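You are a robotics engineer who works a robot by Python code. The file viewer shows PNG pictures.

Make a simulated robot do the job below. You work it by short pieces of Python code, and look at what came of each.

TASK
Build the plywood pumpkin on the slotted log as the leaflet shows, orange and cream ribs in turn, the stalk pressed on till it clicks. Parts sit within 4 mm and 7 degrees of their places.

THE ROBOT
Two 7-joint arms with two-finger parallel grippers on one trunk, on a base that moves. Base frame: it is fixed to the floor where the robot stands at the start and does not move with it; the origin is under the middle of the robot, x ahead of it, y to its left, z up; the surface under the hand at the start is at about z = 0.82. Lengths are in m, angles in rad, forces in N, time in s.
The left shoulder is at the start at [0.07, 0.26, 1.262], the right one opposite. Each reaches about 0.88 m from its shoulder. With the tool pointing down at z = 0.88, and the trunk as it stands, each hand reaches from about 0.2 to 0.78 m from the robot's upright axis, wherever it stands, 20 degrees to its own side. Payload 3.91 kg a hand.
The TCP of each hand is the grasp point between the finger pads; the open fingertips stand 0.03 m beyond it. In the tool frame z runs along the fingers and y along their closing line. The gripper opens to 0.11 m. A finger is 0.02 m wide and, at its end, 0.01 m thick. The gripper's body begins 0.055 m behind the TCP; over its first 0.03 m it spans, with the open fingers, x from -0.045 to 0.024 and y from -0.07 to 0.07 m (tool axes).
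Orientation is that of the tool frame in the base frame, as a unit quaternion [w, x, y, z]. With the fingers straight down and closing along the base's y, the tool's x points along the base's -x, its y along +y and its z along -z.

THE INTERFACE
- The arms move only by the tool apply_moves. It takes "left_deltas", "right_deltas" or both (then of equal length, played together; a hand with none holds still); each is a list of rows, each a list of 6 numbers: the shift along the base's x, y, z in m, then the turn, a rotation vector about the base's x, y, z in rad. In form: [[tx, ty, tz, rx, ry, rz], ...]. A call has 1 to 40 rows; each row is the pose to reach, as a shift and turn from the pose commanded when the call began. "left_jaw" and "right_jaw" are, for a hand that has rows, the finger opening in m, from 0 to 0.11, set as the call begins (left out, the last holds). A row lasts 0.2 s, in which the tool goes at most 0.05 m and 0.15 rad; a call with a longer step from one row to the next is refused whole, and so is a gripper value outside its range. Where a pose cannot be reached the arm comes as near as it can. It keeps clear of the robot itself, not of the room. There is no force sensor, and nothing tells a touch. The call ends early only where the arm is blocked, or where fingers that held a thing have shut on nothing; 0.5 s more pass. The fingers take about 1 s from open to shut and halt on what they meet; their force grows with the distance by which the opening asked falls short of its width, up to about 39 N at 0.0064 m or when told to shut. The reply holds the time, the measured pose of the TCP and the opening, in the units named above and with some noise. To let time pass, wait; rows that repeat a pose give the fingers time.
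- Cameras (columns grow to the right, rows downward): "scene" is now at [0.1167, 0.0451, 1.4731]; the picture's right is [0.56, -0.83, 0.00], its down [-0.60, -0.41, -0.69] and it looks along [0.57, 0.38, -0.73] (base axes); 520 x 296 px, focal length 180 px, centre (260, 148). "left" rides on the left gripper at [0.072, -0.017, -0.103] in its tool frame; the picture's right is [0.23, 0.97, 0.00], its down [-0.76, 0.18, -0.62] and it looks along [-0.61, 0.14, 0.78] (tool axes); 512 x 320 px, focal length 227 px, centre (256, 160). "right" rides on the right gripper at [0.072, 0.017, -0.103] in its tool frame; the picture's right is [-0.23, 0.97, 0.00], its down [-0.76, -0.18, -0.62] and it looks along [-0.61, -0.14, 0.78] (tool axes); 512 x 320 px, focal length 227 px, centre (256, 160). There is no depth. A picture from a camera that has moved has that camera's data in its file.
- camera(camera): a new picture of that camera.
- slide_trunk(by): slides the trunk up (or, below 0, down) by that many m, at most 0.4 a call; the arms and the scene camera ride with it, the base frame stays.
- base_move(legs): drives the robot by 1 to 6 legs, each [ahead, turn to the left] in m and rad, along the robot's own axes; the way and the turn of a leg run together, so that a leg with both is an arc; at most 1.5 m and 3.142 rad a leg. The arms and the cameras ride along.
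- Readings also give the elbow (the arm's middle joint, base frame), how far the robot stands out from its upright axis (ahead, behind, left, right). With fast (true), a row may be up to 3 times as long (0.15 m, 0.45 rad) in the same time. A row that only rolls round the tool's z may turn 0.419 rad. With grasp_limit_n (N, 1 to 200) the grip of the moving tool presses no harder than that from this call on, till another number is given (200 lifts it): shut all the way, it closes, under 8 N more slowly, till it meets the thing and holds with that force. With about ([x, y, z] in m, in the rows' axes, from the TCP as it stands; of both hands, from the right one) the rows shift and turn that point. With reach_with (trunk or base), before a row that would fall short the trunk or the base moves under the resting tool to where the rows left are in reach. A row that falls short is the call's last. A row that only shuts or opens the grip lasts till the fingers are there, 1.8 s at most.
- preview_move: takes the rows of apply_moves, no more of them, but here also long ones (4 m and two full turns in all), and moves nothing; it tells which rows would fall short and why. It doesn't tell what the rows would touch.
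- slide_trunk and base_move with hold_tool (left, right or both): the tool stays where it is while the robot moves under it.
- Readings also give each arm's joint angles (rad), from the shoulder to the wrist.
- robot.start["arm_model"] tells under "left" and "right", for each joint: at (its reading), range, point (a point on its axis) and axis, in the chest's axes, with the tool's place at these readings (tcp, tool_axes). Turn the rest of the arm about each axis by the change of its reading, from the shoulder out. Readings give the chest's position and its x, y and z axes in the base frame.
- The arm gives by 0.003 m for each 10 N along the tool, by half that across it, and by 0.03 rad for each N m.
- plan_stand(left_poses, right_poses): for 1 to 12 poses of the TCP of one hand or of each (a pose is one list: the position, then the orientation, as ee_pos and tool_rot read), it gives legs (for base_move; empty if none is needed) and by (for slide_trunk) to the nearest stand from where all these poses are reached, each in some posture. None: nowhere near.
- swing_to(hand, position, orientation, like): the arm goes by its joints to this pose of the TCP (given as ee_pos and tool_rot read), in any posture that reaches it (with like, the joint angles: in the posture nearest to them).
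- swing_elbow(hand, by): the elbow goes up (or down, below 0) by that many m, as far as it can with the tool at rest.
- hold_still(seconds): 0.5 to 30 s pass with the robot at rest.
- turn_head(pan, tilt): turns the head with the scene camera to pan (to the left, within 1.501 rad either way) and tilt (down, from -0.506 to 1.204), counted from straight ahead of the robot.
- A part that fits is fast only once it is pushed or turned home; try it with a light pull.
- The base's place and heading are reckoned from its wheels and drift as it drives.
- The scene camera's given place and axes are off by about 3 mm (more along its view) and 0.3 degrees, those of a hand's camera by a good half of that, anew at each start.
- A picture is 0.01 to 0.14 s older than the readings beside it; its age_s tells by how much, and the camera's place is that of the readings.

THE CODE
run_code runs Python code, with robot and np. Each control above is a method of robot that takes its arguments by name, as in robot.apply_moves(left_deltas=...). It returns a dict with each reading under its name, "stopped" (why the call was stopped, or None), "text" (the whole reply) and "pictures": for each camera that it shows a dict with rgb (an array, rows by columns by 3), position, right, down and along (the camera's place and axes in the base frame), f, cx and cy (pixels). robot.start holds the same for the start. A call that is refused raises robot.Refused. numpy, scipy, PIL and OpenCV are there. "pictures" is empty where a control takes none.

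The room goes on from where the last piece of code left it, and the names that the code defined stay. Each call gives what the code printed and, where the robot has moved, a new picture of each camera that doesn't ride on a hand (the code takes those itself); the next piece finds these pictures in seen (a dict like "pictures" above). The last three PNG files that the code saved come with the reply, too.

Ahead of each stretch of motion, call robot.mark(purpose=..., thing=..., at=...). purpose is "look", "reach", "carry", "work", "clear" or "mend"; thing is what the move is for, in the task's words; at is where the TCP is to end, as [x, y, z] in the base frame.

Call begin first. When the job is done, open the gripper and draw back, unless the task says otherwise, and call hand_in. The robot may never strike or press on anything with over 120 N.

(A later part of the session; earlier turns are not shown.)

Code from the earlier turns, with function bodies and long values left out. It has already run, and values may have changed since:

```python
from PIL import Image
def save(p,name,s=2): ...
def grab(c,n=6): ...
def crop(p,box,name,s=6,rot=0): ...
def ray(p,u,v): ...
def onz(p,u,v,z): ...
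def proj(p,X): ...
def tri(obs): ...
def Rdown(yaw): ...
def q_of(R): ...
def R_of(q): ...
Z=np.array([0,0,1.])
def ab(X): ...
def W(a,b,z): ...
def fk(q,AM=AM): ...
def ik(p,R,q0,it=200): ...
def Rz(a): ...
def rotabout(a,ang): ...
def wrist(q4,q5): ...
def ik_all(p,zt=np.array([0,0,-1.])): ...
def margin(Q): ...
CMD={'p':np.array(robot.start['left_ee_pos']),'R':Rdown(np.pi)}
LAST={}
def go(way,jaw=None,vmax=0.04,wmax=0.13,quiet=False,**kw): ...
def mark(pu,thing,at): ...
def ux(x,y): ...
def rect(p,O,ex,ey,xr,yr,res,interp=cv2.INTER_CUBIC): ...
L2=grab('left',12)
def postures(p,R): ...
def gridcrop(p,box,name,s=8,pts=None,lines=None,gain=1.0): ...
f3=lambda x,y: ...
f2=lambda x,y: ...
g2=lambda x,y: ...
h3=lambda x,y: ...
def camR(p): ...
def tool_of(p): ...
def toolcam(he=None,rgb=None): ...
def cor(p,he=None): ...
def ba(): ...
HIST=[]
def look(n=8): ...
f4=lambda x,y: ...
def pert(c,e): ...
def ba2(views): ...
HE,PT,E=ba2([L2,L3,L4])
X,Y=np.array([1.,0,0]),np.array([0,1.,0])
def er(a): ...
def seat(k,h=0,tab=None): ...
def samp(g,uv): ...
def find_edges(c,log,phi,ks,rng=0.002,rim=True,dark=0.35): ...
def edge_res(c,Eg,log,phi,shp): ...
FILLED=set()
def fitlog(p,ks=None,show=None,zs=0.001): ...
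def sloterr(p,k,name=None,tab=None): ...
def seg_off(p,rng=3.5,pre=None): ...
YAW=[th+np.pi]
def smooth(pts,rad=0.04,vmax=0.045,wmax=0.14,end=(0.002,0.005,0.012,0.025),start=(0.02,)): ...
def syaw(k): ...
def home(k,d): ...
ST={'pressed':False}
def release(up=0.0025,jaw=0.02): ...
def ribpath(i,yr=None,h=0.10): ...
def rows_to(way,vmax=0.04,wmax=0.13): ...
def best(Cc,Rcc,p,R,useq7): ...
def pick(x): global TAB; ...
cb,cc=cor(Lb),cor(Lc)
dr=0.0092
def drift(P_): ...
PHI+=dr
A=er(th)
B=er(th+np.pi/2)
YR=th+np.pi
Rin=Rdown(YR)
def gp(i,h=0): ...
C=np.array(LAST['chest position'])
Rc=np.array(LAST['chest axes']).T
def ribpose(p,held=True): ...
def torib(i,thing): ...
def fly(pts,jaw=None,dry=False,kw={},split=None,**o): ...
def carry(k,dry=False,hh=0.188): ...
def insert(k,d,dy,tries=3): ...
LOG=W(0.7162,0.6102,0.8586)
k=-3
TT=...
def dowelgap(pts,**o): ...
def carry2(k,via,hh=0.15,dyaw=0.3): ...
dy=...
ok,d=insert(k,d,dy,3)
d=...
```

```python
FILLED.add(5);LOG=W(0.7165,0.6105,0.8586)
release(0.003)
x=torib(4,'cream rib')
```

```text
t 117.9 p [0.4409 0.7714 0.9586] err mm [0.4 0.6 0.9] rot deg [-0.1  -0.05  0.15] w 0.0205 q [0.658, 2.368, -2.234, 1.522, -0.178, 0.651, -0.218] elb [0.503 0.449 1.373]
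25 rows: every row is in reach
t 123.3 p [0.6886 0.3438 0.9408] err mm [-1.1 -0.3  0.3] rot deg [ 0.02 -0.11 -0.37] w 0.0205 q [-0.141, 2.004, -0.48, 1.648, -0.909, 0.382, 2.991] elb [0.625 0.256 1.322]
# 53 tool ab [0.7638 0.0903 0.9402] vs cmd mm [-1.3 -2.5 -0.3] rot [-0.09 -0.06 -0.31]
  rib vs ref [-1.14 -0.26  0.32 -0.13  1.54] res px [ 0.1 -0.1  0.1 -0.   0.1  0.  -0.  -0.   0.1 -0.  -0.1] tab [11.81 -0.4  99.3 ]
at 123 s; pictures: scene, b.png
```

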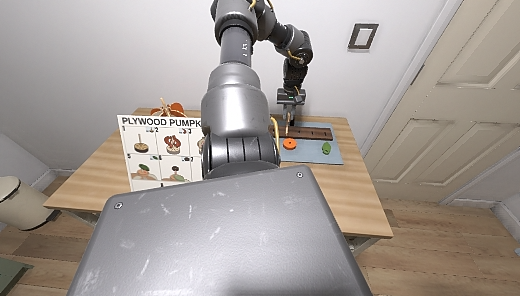

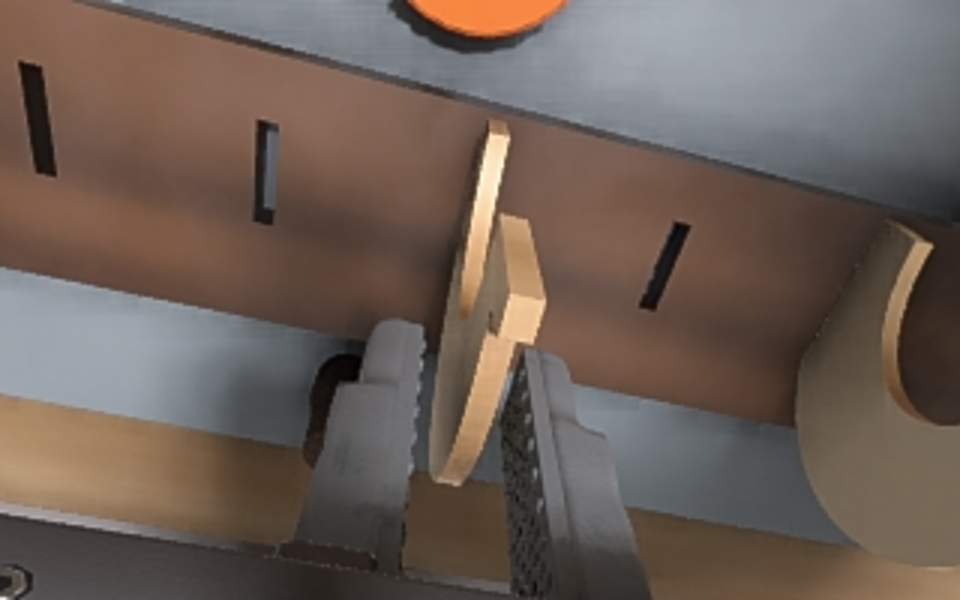

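```python
p=pick(x)
k=-1
if carry2(k,(0.76,0.40,1.105),hh=0.145,dyaw=0.3):
    p=look();d,dy=sloterr(p,k,'a.png')
```

```text
t 124.3 p [0.6886 0.3434 0.9407] err mm [-1.2 -0.5  0.2] rot deg [ 0.02 -0.11 -0.37] w 0.0045 q [-0.129, 1.993, -0.469, 1.644, -0.934, 0.374, 2.981] elb [0.63  0.259 1.324]
# 54 tool ab [0.7638 0.09   0.94  ] vs cmd mm [-1.4 -2.7 -0.5] rot [-0.09 -0.04 -0.32]
  rib vs ref [-1.04 -0.06  0.74 -0.04  2.99] res px [-0.2  0.   0.1  0.   0.1 -0.  -0.1 -0.  -0.1 -0.1 -0. ] tab [12.06 -0.21 99.71]
[349.2 302.8 256.6 210.5 164.8 119.6  74.7  31.3  17.3  15.3  14.1  13.6  13.3  13.2]
22 rows: every row is in reach
t 128.9 p [0.516  0.7841 0.9783] err mm [ 0.9 -0.9  2. ] rot deg [-0.03 -0.11 -0.2 ] w 0.0045 q [0.775, 2.285, -2.0, 1.227, -0.618, 0.782, 1.152] elb [0.526 0.453 1.335]
# 55 tool ab [0.7475 0.5653 0.9756] vs cmd mm [-1.1 -1.5 -0.7] rot [-0.13 -0.03 -0.12]
  log [0.7163 0.6094 0.8577] -9.14 n slot 12 rim 24 out 4 med 0.138
  slot-tab mm: radial -0.03 side 0.92 z -18.24 yaw -0.06
at 129 s; pictures: scene, a.png
```

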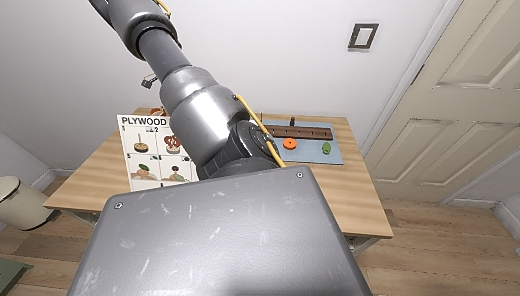

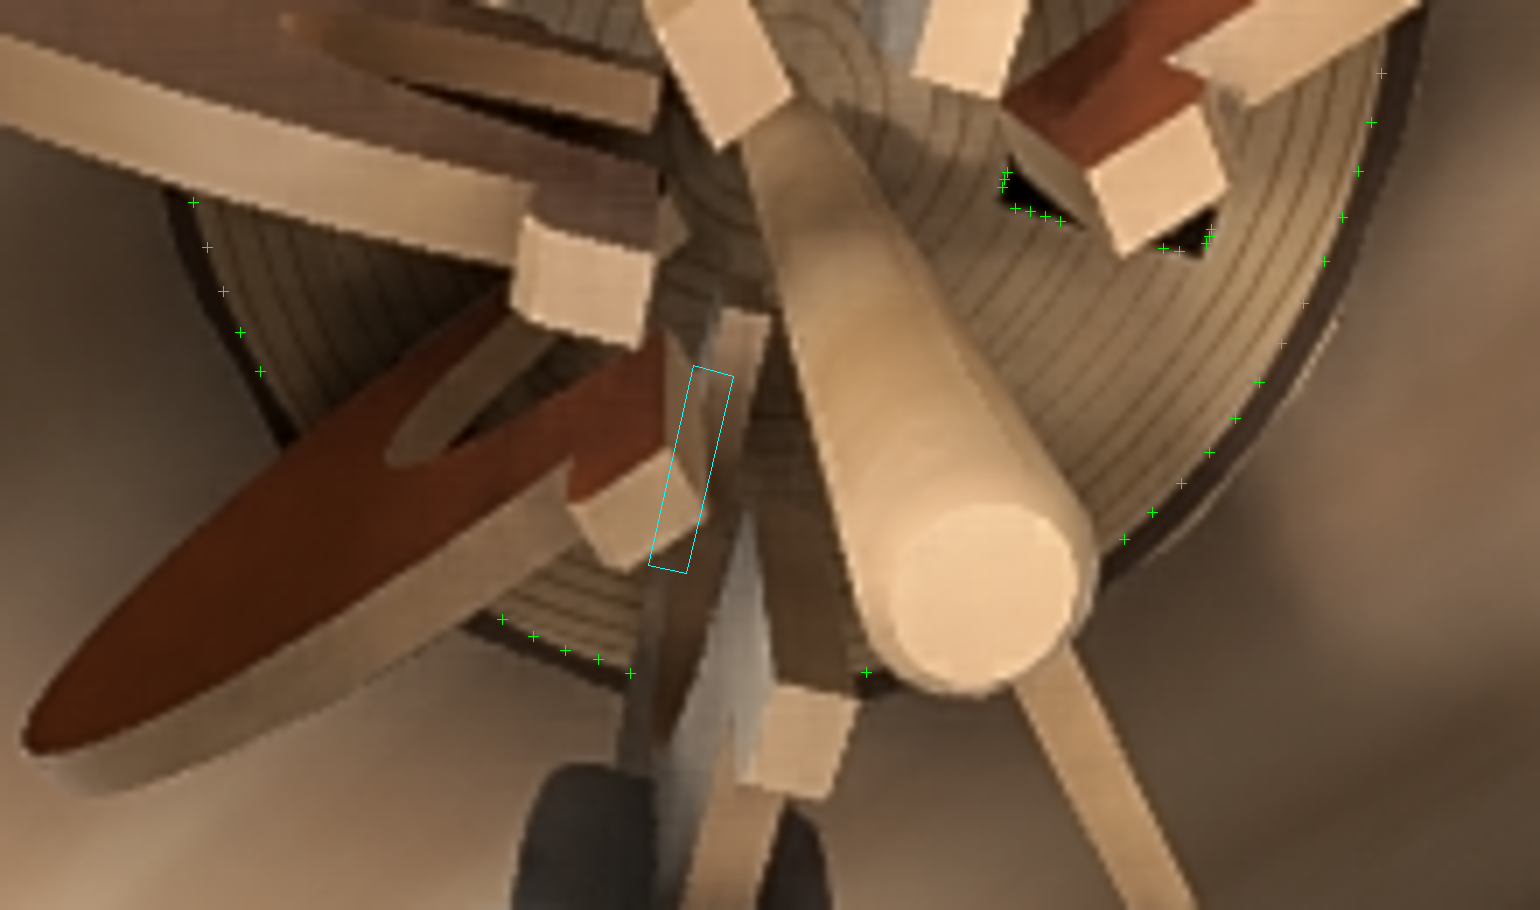

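```python
ST['pressed']=False
ok,d=insert(k,d,dy,3);print(ok)
if ok: d=home(k,d)
```

```text
# 56 tool ab [0.7482 0.565  0.9722] vs cmd mm [-0.8 -2.1 -0.9] rot [-0.1  -0.1  -0.07]
  log [0.7164 0.6094 0.8577] -9.21 n slot 9 rim 24 out 5 med 0.116
  slot-tab mm: radial -0.71 side 0.41 z -14.74 yaw -0.19
# 57 tool ab [0.7482 0.5662 0.9674] vs cmd mm [-0.8 -1.4 -0.9] rot [-0.1  -0.1   0.01]
  log [0.7162 0.6094 0.8575] -9.05 n slot 6 rim 22 out 0 med 0.085
  slot-tab mm: radial 0.21 side -0.26 z -10.11 yaw -0.11
True
t 131.5 p [0.5141 0.7858 0.9581] err mm [-1.1 -0.1  2.9] rot deg [ 0.08 -0.14  0.02] w 0.0045 q [0.824, 2.262, -2.037, 1.213, -0.611, 0.754, 1.152] elb [0.532 0.456 1.319]
# 58 tool ab [0.7479 0.5665 0.9577] vs cmd mm [-1.  -1.   2.5] rot [ 0.11 -0.17 -0.08]
  log [0.7164 0.6094 0.8578] -9.21 n slot 5 rim 20 out 3 med 0.12
  slot-tab mm: radial 1.03 side -0.63 z -0.14 yaw -0.18
at 131 s; pictures: scene, a.png
```

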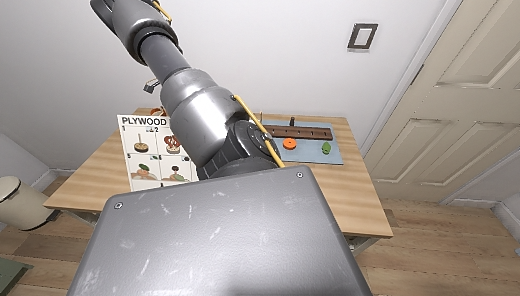

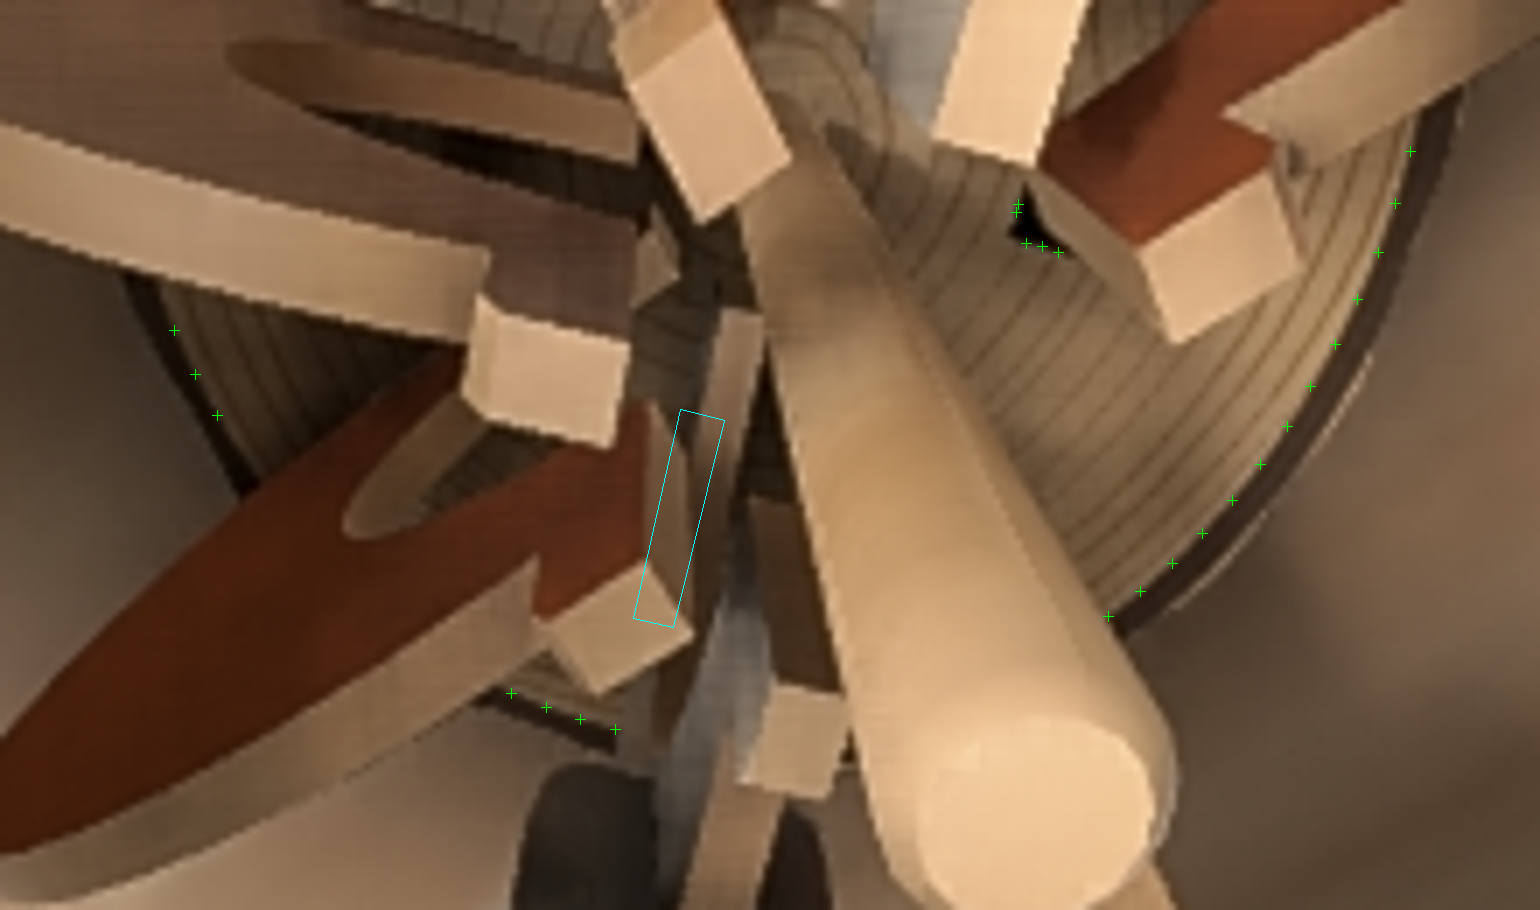

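```python
FILLED.add(7)
release(0.003)
x=torib(2,'cream rib')
```

```text
t 132.1 p [0.515  0.7858 0.9577] err mm [-0.2 -0.1 -0.5] rot deg [ 0.11 -0.03  0.02] w 0.0201 q [0.82, 2.264, -2.033, 1.216, -0.611, 0.75, 1.154] elb [0.529 0.456 1.324]
16 rows: every row is in reach
t 136.1 p [0.6522 0.4563 0.9394] err mm [ 2.7 -0.8 -1.1] rot deg [-0.11 -0.02  0.1 ] w 0.0201 q [0.476, 2.028, -1.075, 1.698, -0.974, 0.335, 2.758] elb [0.601 0.356 1.317]
# 59 tool ab [0.7654 0.2112 0.9398] vs cmd mm [ 0.2 -1.6 -0.7] rot [-0.1  -0.01  0.11]
  rib vs ref [-0.09 -0.46 -0.21 -1.    1.17] res px [-0.1  0.   0.1 -0.   0.1 -0.  -0.  -0.  -0.  -0.  -0. ] tab [12.82 -0.51 98.78]
at 136 s; pictures: scene, b.png
```

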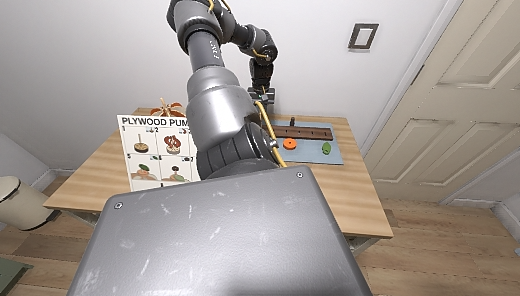

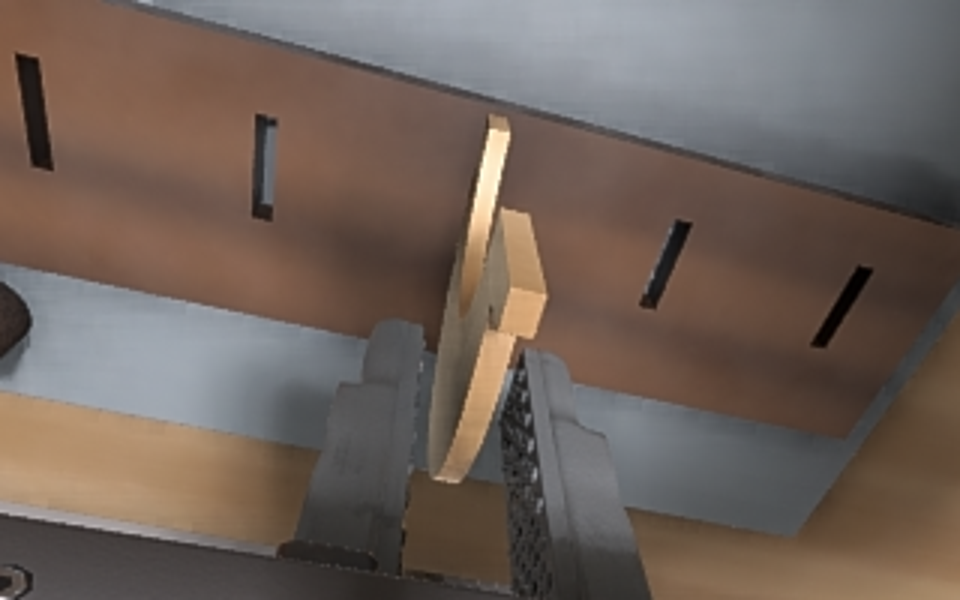

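```python
p=pick(x)
k=1
o=dict(start=(0.008,0.014,0.025),rad=0.03,wmax=0.148)
pts=[(CMD['p']+0.045*Z,YAW[0]),(W(0.775,0.50,1.13),YR+0.25),(seat(k,0.182)[0]+0.005*er(PHI+k*np.pi/4),syaw(k)),(seat(k,0.018)[0],syaw(k))]
g=dowelgap(pts,**o);print(g);assert g.min()>12.5
mark('carry','cream rib',seat(k)[0])
if fly(pts,**o):
    p=look();d,dy=sloterr(p,k,'a.png')
```

```text
t 136.9 p [0.6509 0.4575 0.9416] err mm [1.3 0.7 1.1] rot deg [-0.11 -0.02  0.1 ] w 0.0044 q [0.475, 2.03, -1.073, 1.696, -0.976, 0.337, 2.756] elb [0.604 0.353 1.316]
# 60 tool ab [0.7662 0.2118 0.9426] vs cmd mm [ 1.1 -0.7  2.1] rot [-0.01 -0.05  0.19]
  rib vs ref [ 0.22 -0.02  0.6   0.47  1.7 ] res px [-0.  -0.   0.1 -0.1  0.2  0.  -0.1  0.   0.   0.  -0.1] tab [13.19 -0.22 99.58]
[278.4 240.4 202.6 165.2 127.7  88.6  50.8  18.4  17.   15.7  14.9  14.6  14.4  14.4]
20 rows: every row is in reach
t 141.2 p [0.5022 0.8617 0.9755] err mm [ 0.9  0.4 -0.7] rot deg [ 0.25  0.26 -0.11] w 0.0044 q [1.045, 2.108, -2.278, 0.639, -0.867, 1.045, 2.325] elb [0.563 0.454 1.251]
# 61 tool ab [0.7614 0.6423 0.9752] vs cmd mm [ 0.3 -0.9 -1. ] rot [ 0.23  0.07 -0.14]
  log [0.7168 0.6096 0.8585] -8.95 n slot 0 rim 20 out 3 med 0.063
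  slot-tab mm: radial -0.14 side -0.34 z -17.12 yaw 0.14
at 141 s; pictures: scene, a.png
```

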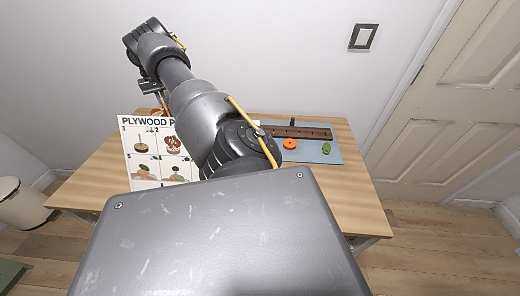

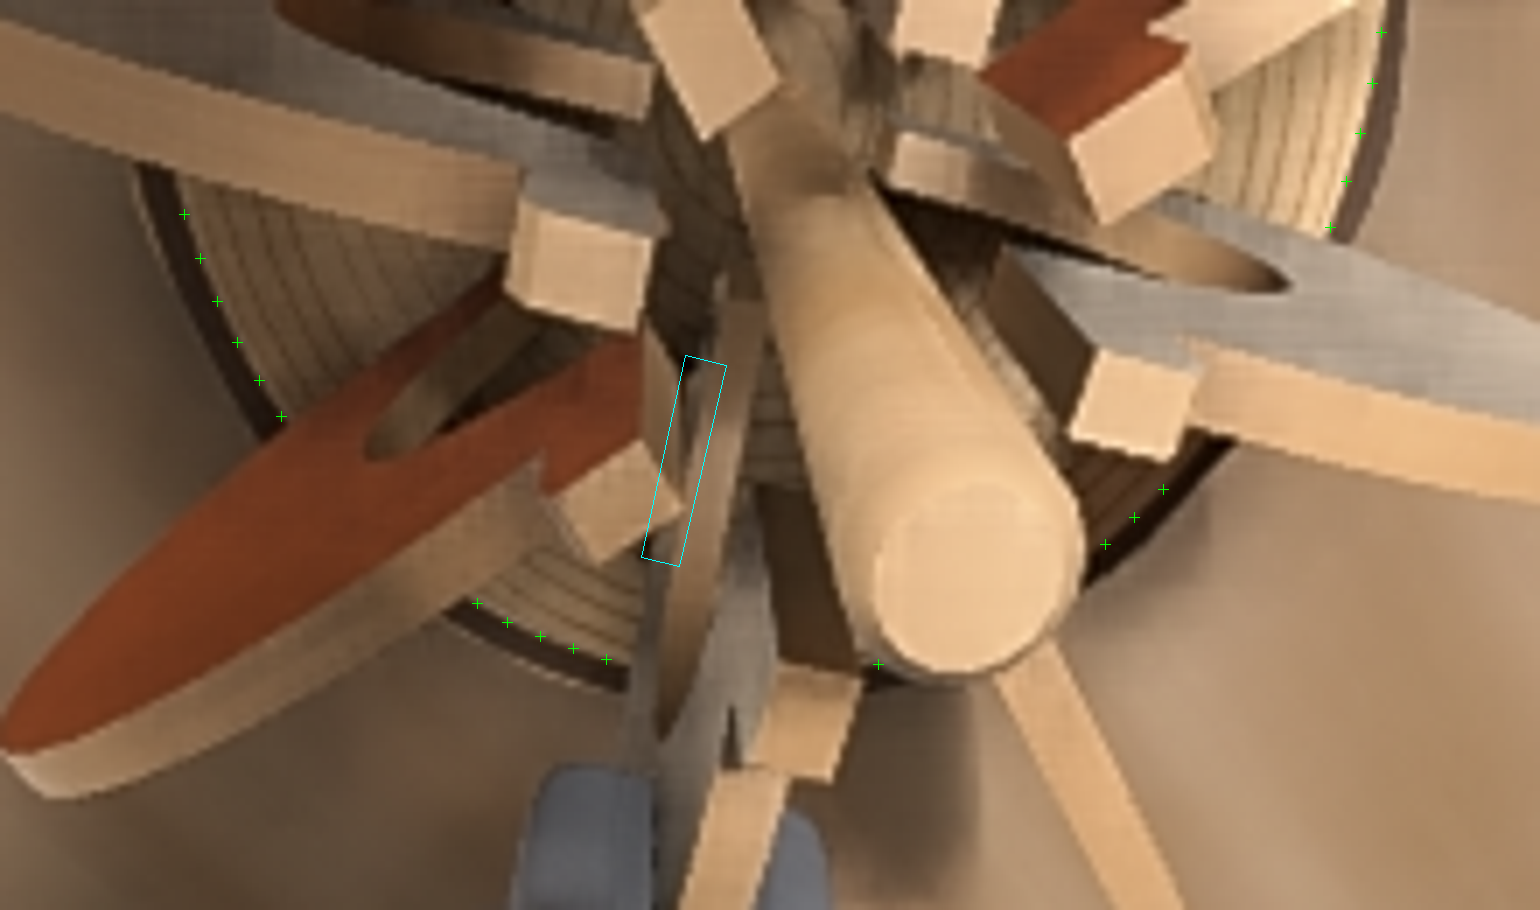

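```python
ST['pressed']=False
ok,d=insert(k,d,dy,2);print(ok)
if ok: d=home(k,d)
```

```text
# 62 tool ab [0.7619 0.6419 0.9702] vs cmd mm [ 0.7 -1.1  1.1] rot [ 0.2   0.14 -0.18]
  log [0.7167 0.6097 0.859 ] -8.95 n slot 0 rim 18 out 1 med 0.07
  slot-tab mm: radial -0.17 side 0.31 z -11.60 yaw 0.18
# 63 tool ab [0.7612 0.6428 0.969 ] vs cmd mm [ 0.3 -0.4 -0.1] rot [ 0.29  0.11 -0.18]
  log [0.7169 0.6109 0.8587] -8.95 n slot 0 rim 18 out 2 med 0.052
  slot-tab mm: radial 0.61 side -0.05 z -10.68 yaw 0.18
True
t 144.4 p [0.501  0.8603 0.9584] err mm [-0.2 -0.8  3. ] rot deg [ 0.1   0.05 -0.11] w 0.0044 q [1.101, 2.103, -2.309, 0.637, -0.859, 1.016, 2.33] elb [0.558 0.456 1.241]
# 64 tool ab [0.7602 0.6423 0.9596] vs cmd mm [-0.8 -0.9  4.2] rot [ 0.19 -0.12 -0.09]
  log [0.7162 0.61   0.8595] -8.95 n slot 0 rim 14 out 2 med 0.074
  slot-tab mm: radial 0.48 side -0.17 z -0.49 yaw 0.09
at 144 s; pictures: scene, a.png
```

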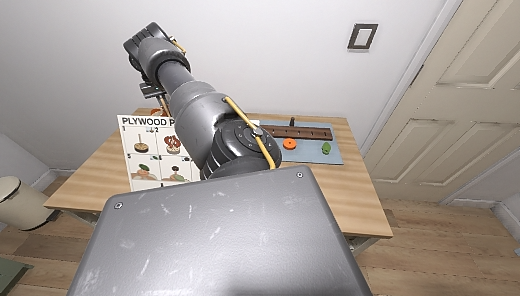

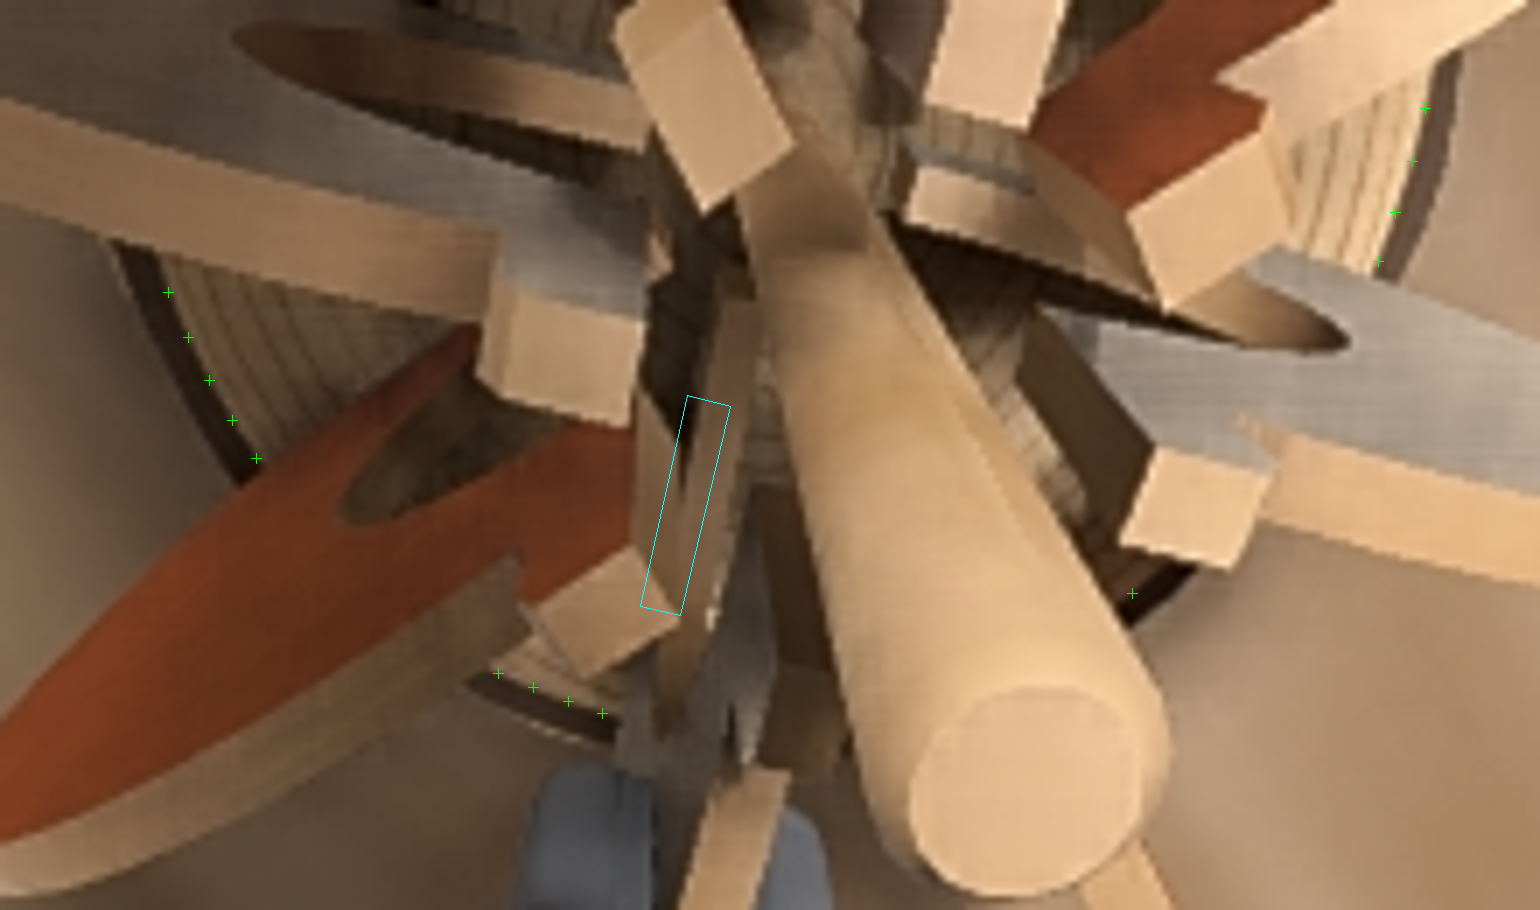

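```python
FILLED.add(1)
release(0.0035)
p0=CMD['p'].copy();p0[2]=1.075
fly([(p0,YAW[0])],end=(0.015,))
Ld=look();save(Ld,'a.png',3)
def olddrift(c):
    c=dict(c);c['position']=drift(c['position'])
    for k_ in ('right','down','along'): c[k_]=Rz(dr)@c[k_]
    return c
c2=olddrift(pert(cor(L2),E[0]));c31=cor(HIST[31]);cb2=olddrift(cb)
Xc,e=tri([(c2,180+279/7,30+691/7),(c31,1467/3,89/3)]);print('cap hole',ab(Xc),e)
Xl,e=tri([(c2,570/3,519/3),(c31,815/3,45/3),(cc,442/3,108/3)]);print('leaf tip',ab(Xl),e)
Xs,e=tri([(cb2,270/2,136.5/2),(cc,793/3,351/3),(olddrift(cor(HIST[24])),434/3,415/3)]);print('stalk top',ab(Xs),e)
Xm,e=tri([(c31,588/3,447/3),(cc,462/3,393/3),(cb2,60/2,119/2)]);print('mat',ab(Xm),e)
Image.fromarray(np.hstack([rect(c,Xc,-B,A,(-0.04,0.04),(-0.04,0.04),0.0002) for c in (c2,c31,cc,cor(HIST[41]))])).save('b.png')
```

```text
t 145.2 p [0.5012 0.8606 0.958 ] err mm [ 0.  -0.5 -0.9] rot deg [ 0.    0.   -0.11] w 0.0204 q [1.1, 2.105, -2.304, 0.639, -0.862, 1.016, 2.328] elb [0.557 0.458 1.243]
4 rows: every row is in reach
t 146.4 p [0.5028 0.8596 1.076 ] err mm [ 1.6 -1.5  1. ] rot deg [-0.1  -0.05 -0.11] w 0.0204 q [0.782, 2.138, -2.217, 0.586, -0.843, 1.295, 2.33] elb [0.558 0.438 1.3  ]
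# 65 tool ab [0.7627 0.6415 1.0753] vs cmd mm [ 1.8 -1.6  0.3] rot [-0.01  0.01 -0.  ]
cap hole [0.6782 0.0778 0.8422] [array([0.4, 0.2]), array([ 0.7, -1.5])]
leaf tip [ 0.7082 -0.0885  0.8319] [array([ 0.3, -0. ]), array([ 0.4, -1.2]), array([-0.4,  0.2])]
stalk top [0.8229 0.0617 0.8693] [array([-0.2,  0.1]), array([0.2, 0.2]), array([ 0.1, -0.7])]
mat [ 0.8566 -0.1379  0.8268] [array([ 1. , -0.8]), array([-1. ,  0.6]), array([0.6, 0.2])]
at 146 s; pictures: scene, a.png, b.png
```

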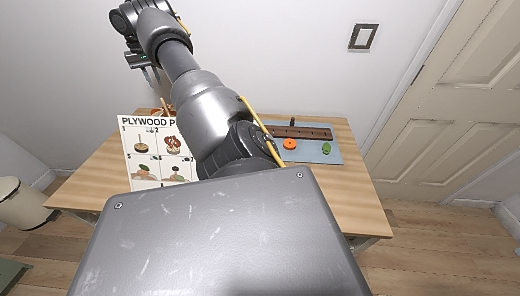

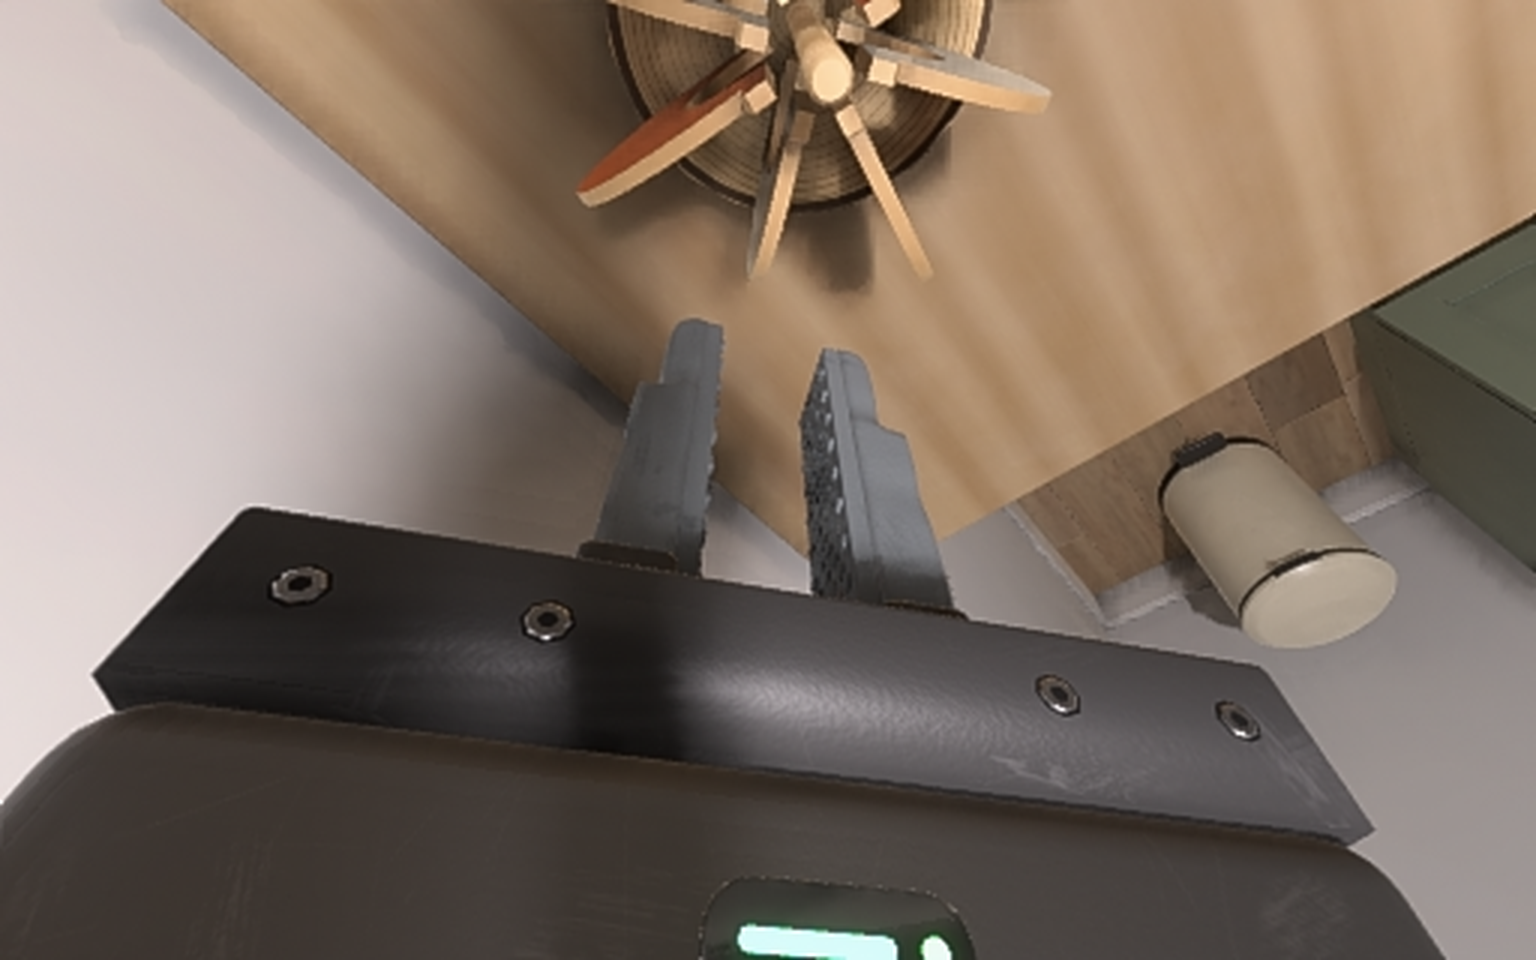

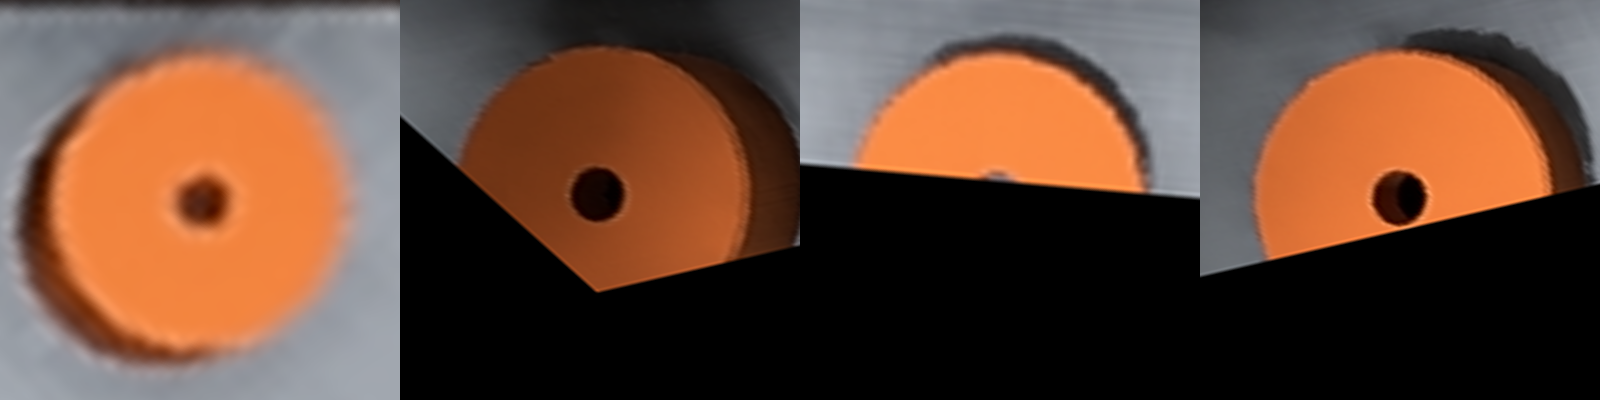

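```python
CAP=W(0.679,0.0783,0.8425);YC=YR-0.35;ST['thing']='cap'
tg=CAP+0.0205*Z+0.0015*B
mark('reach','cap',tg)
if fly([(W(0.75,0.46,1.07),YR-0.1),(tg+0.10*Z,YC),(tg,YC)],jaw=0.08,end=(0.004,0.012,0.025),rad=0.06):
    Le=look();save(Le,'a.png',3)
```

```text
19 rows: every row is in reach
t 150.6 p [0.6128 0.301  0.8614] err mm [-0.1 -1.9 -1.6] rot deg [-0.12 -0.11 -0.23] w 0.0804 q [0.122, 1.724, -0.536, 1.908, -1.131, 0.01, 2.798] elb [0.645 0.289 1.23 ]
# 66 tool ab [0.6779 0.0794 0.8609] vs cmd mm [-1.1 -0.4 -2.1] rot [ 0.01 -0.09 -0.23]
at 151 s; pictures: scene, a.png
```

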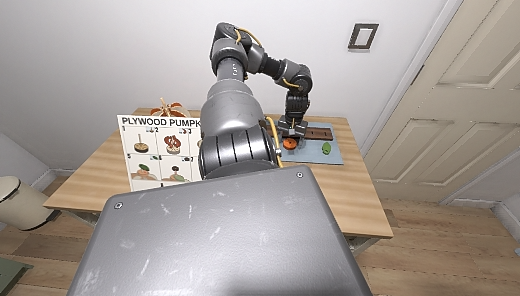

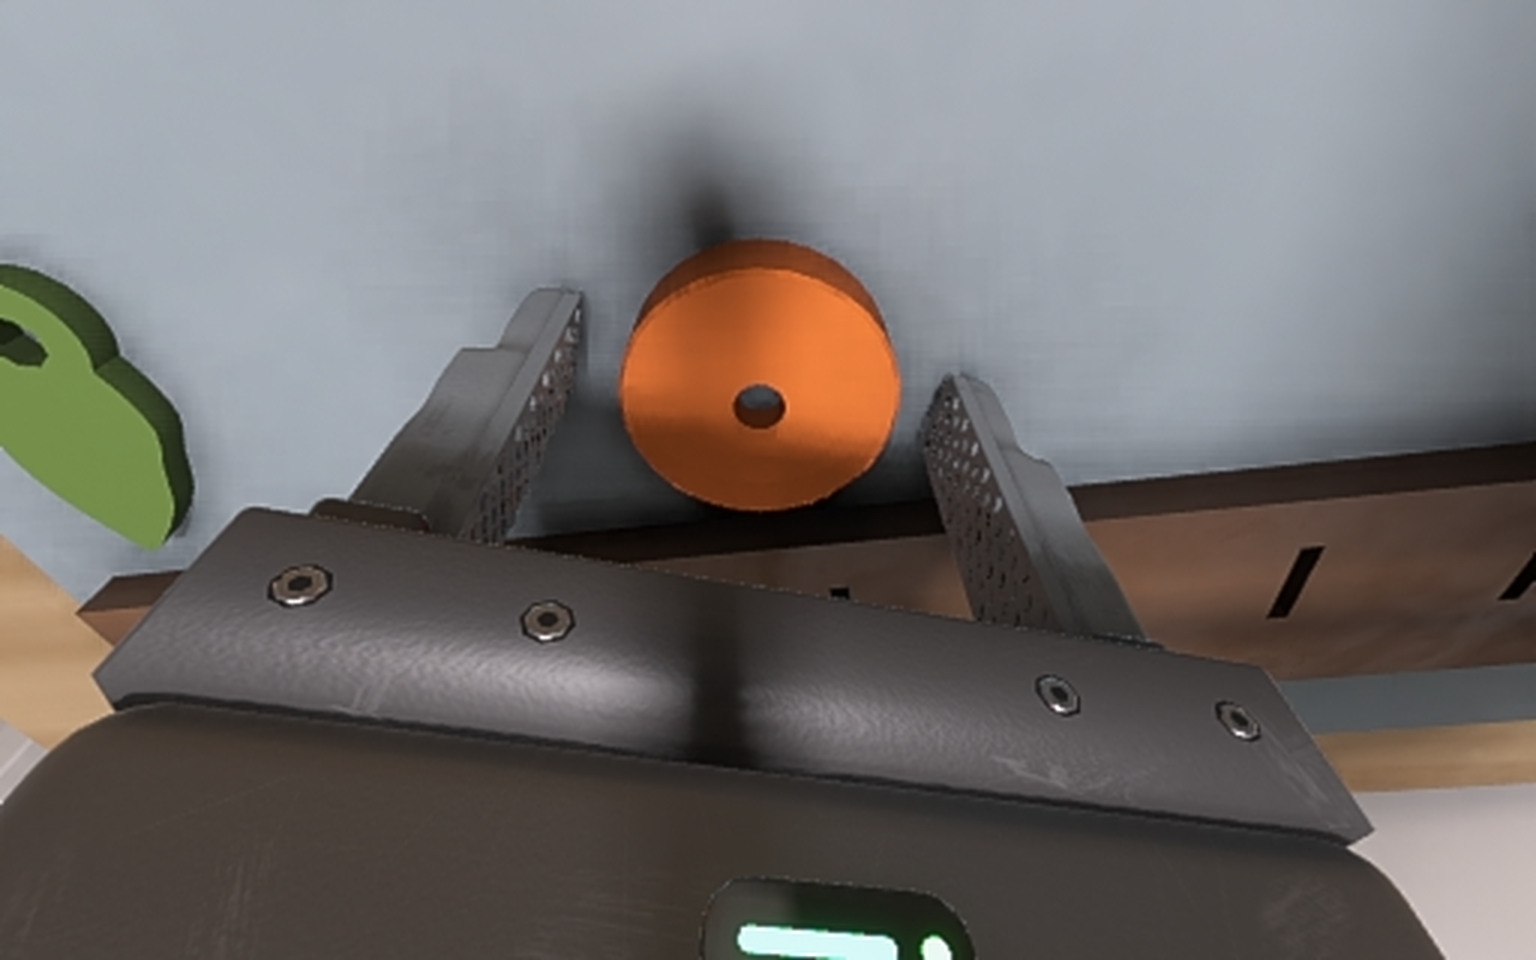

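```python
from PIL import ImageDraw
def trect(p,z,half=0.04,res=0.0001,c=(0,0),circ=()):
    im=Image.fromarray(rect(toolcam(rgb=p['rgb']),np.array([c[0],c[1],z]),Y,X,(-half,half),(-half,half),res));d=ImageDraw.Draw(im);m=half/res
    d.line([m-8,m,m+8,m],fill=(0,255,255));d.line([m,m-8,m,m+8],fill=(0,255,255))
    for r in circ: d.ellipse([m-r/res,m-r/res,m+r/res,m+r/res],outline=(0,255,255))
    return np.array(im)
ce=cor(Le)
Xc,e=tri([(ce,759.5/3,406/3),(c31,1467/3,89/3),(c2,180+279/7,30+691/7)]);t,R=tool_of(Le);print(ab(Xc),e,R.T@(Xc-t))
Image.fromarray(np.hstack([trect(Le,0.0185,circ=(0.0295,0.0055)),trect(Le,0.0335,circ=(0.0295,))])).save('a.png')
```

```text
[0.6783 0.0781 0.8423] [array([-0.7, -0.4]), array([ 1. , -1.2]), array([0.5, 0.2])] [-0.0008 -0.0011  0.0187]
at 151 s; pictures: a.png
```

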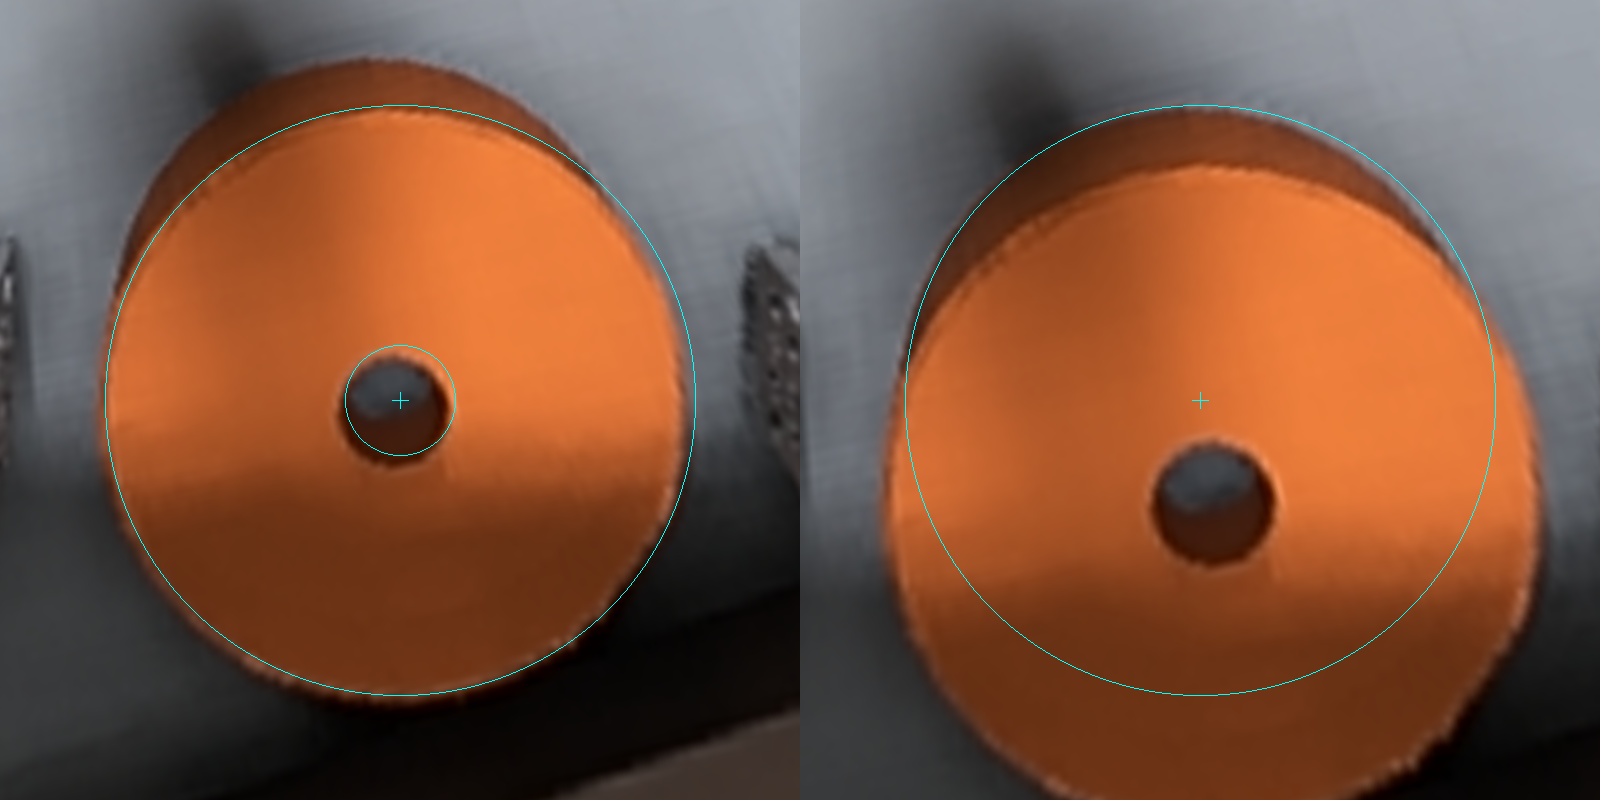

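```python
go([(CMD['p']+CMD['R']@[-0.0006,-0.0004,0],CMD['R'])],jaw=0.0,grasp_limit_n=25)
Lf=look()
assert 0.054<LAST['left_gripper_width']<0.062
DOW=LOG.copy();DOW[2]=1.0168
mark('carry','cap',DOW+(1.0-DOW[2])*Z)
hp=DOW+0.04*Z-CMD['R']@[-0.001,0,0]
if fly([(CMD['p']+0.07*Z,YC),(W(0.73,0.44,1.07),YC),(hp+0.025*Z,YC),(hp,YC)],start=(0.008,0.016,0.03),rad=0.04):
    Lg=look();save(Lg,'a.png',3);lg,ph_,Eg=fitlog(Lg)
    Image.fromarray(np.hstack([trect(q,0.0185,circ=(0.0295,0.0055)) for q in (Lf,Lg)])).save('b.png')
```

```text
t 152.3 p [0.6126 0.3003 0.8636] err mm [-0.9 -2.2  0.6] rot deg [-0.11  0.   -0.23] w 0.057 q [0.122, 1.719, -0.527, 1.904, -1.141, 0.012, 2.796] elb [0.647 0.289 1.223]
# 67 tool ab [0.6783 0.0771 0.8629] vs cmd mm [-1.1 -2.1 -0.1] rot [-0.11  0.04 -0.2 ]
20 rows: every row is in reach
t 156.7 p [0.4689 0.8144 1.0571] err mm [-0.3 -1.1  0.3] rot deg [-0.11  0.   -0.23] w 0.057 q [0.724, 2.4, -1.969, 1.148, -0.763, 0.93, 1.536] elb [0.495 0.457 1.37 ]
# 68 tool ab [0.7153 0.6093 1.0574] vs cmd mm [-0.2 -1.5  0.6] rot [-0.15  0.1  -0.26]
  log [0.7165 0.6088 0.8591] -8.95 n slot 0 rim 15 out 2 med 0.157
at 157 s; pictures: scene, a.png, b.png
```

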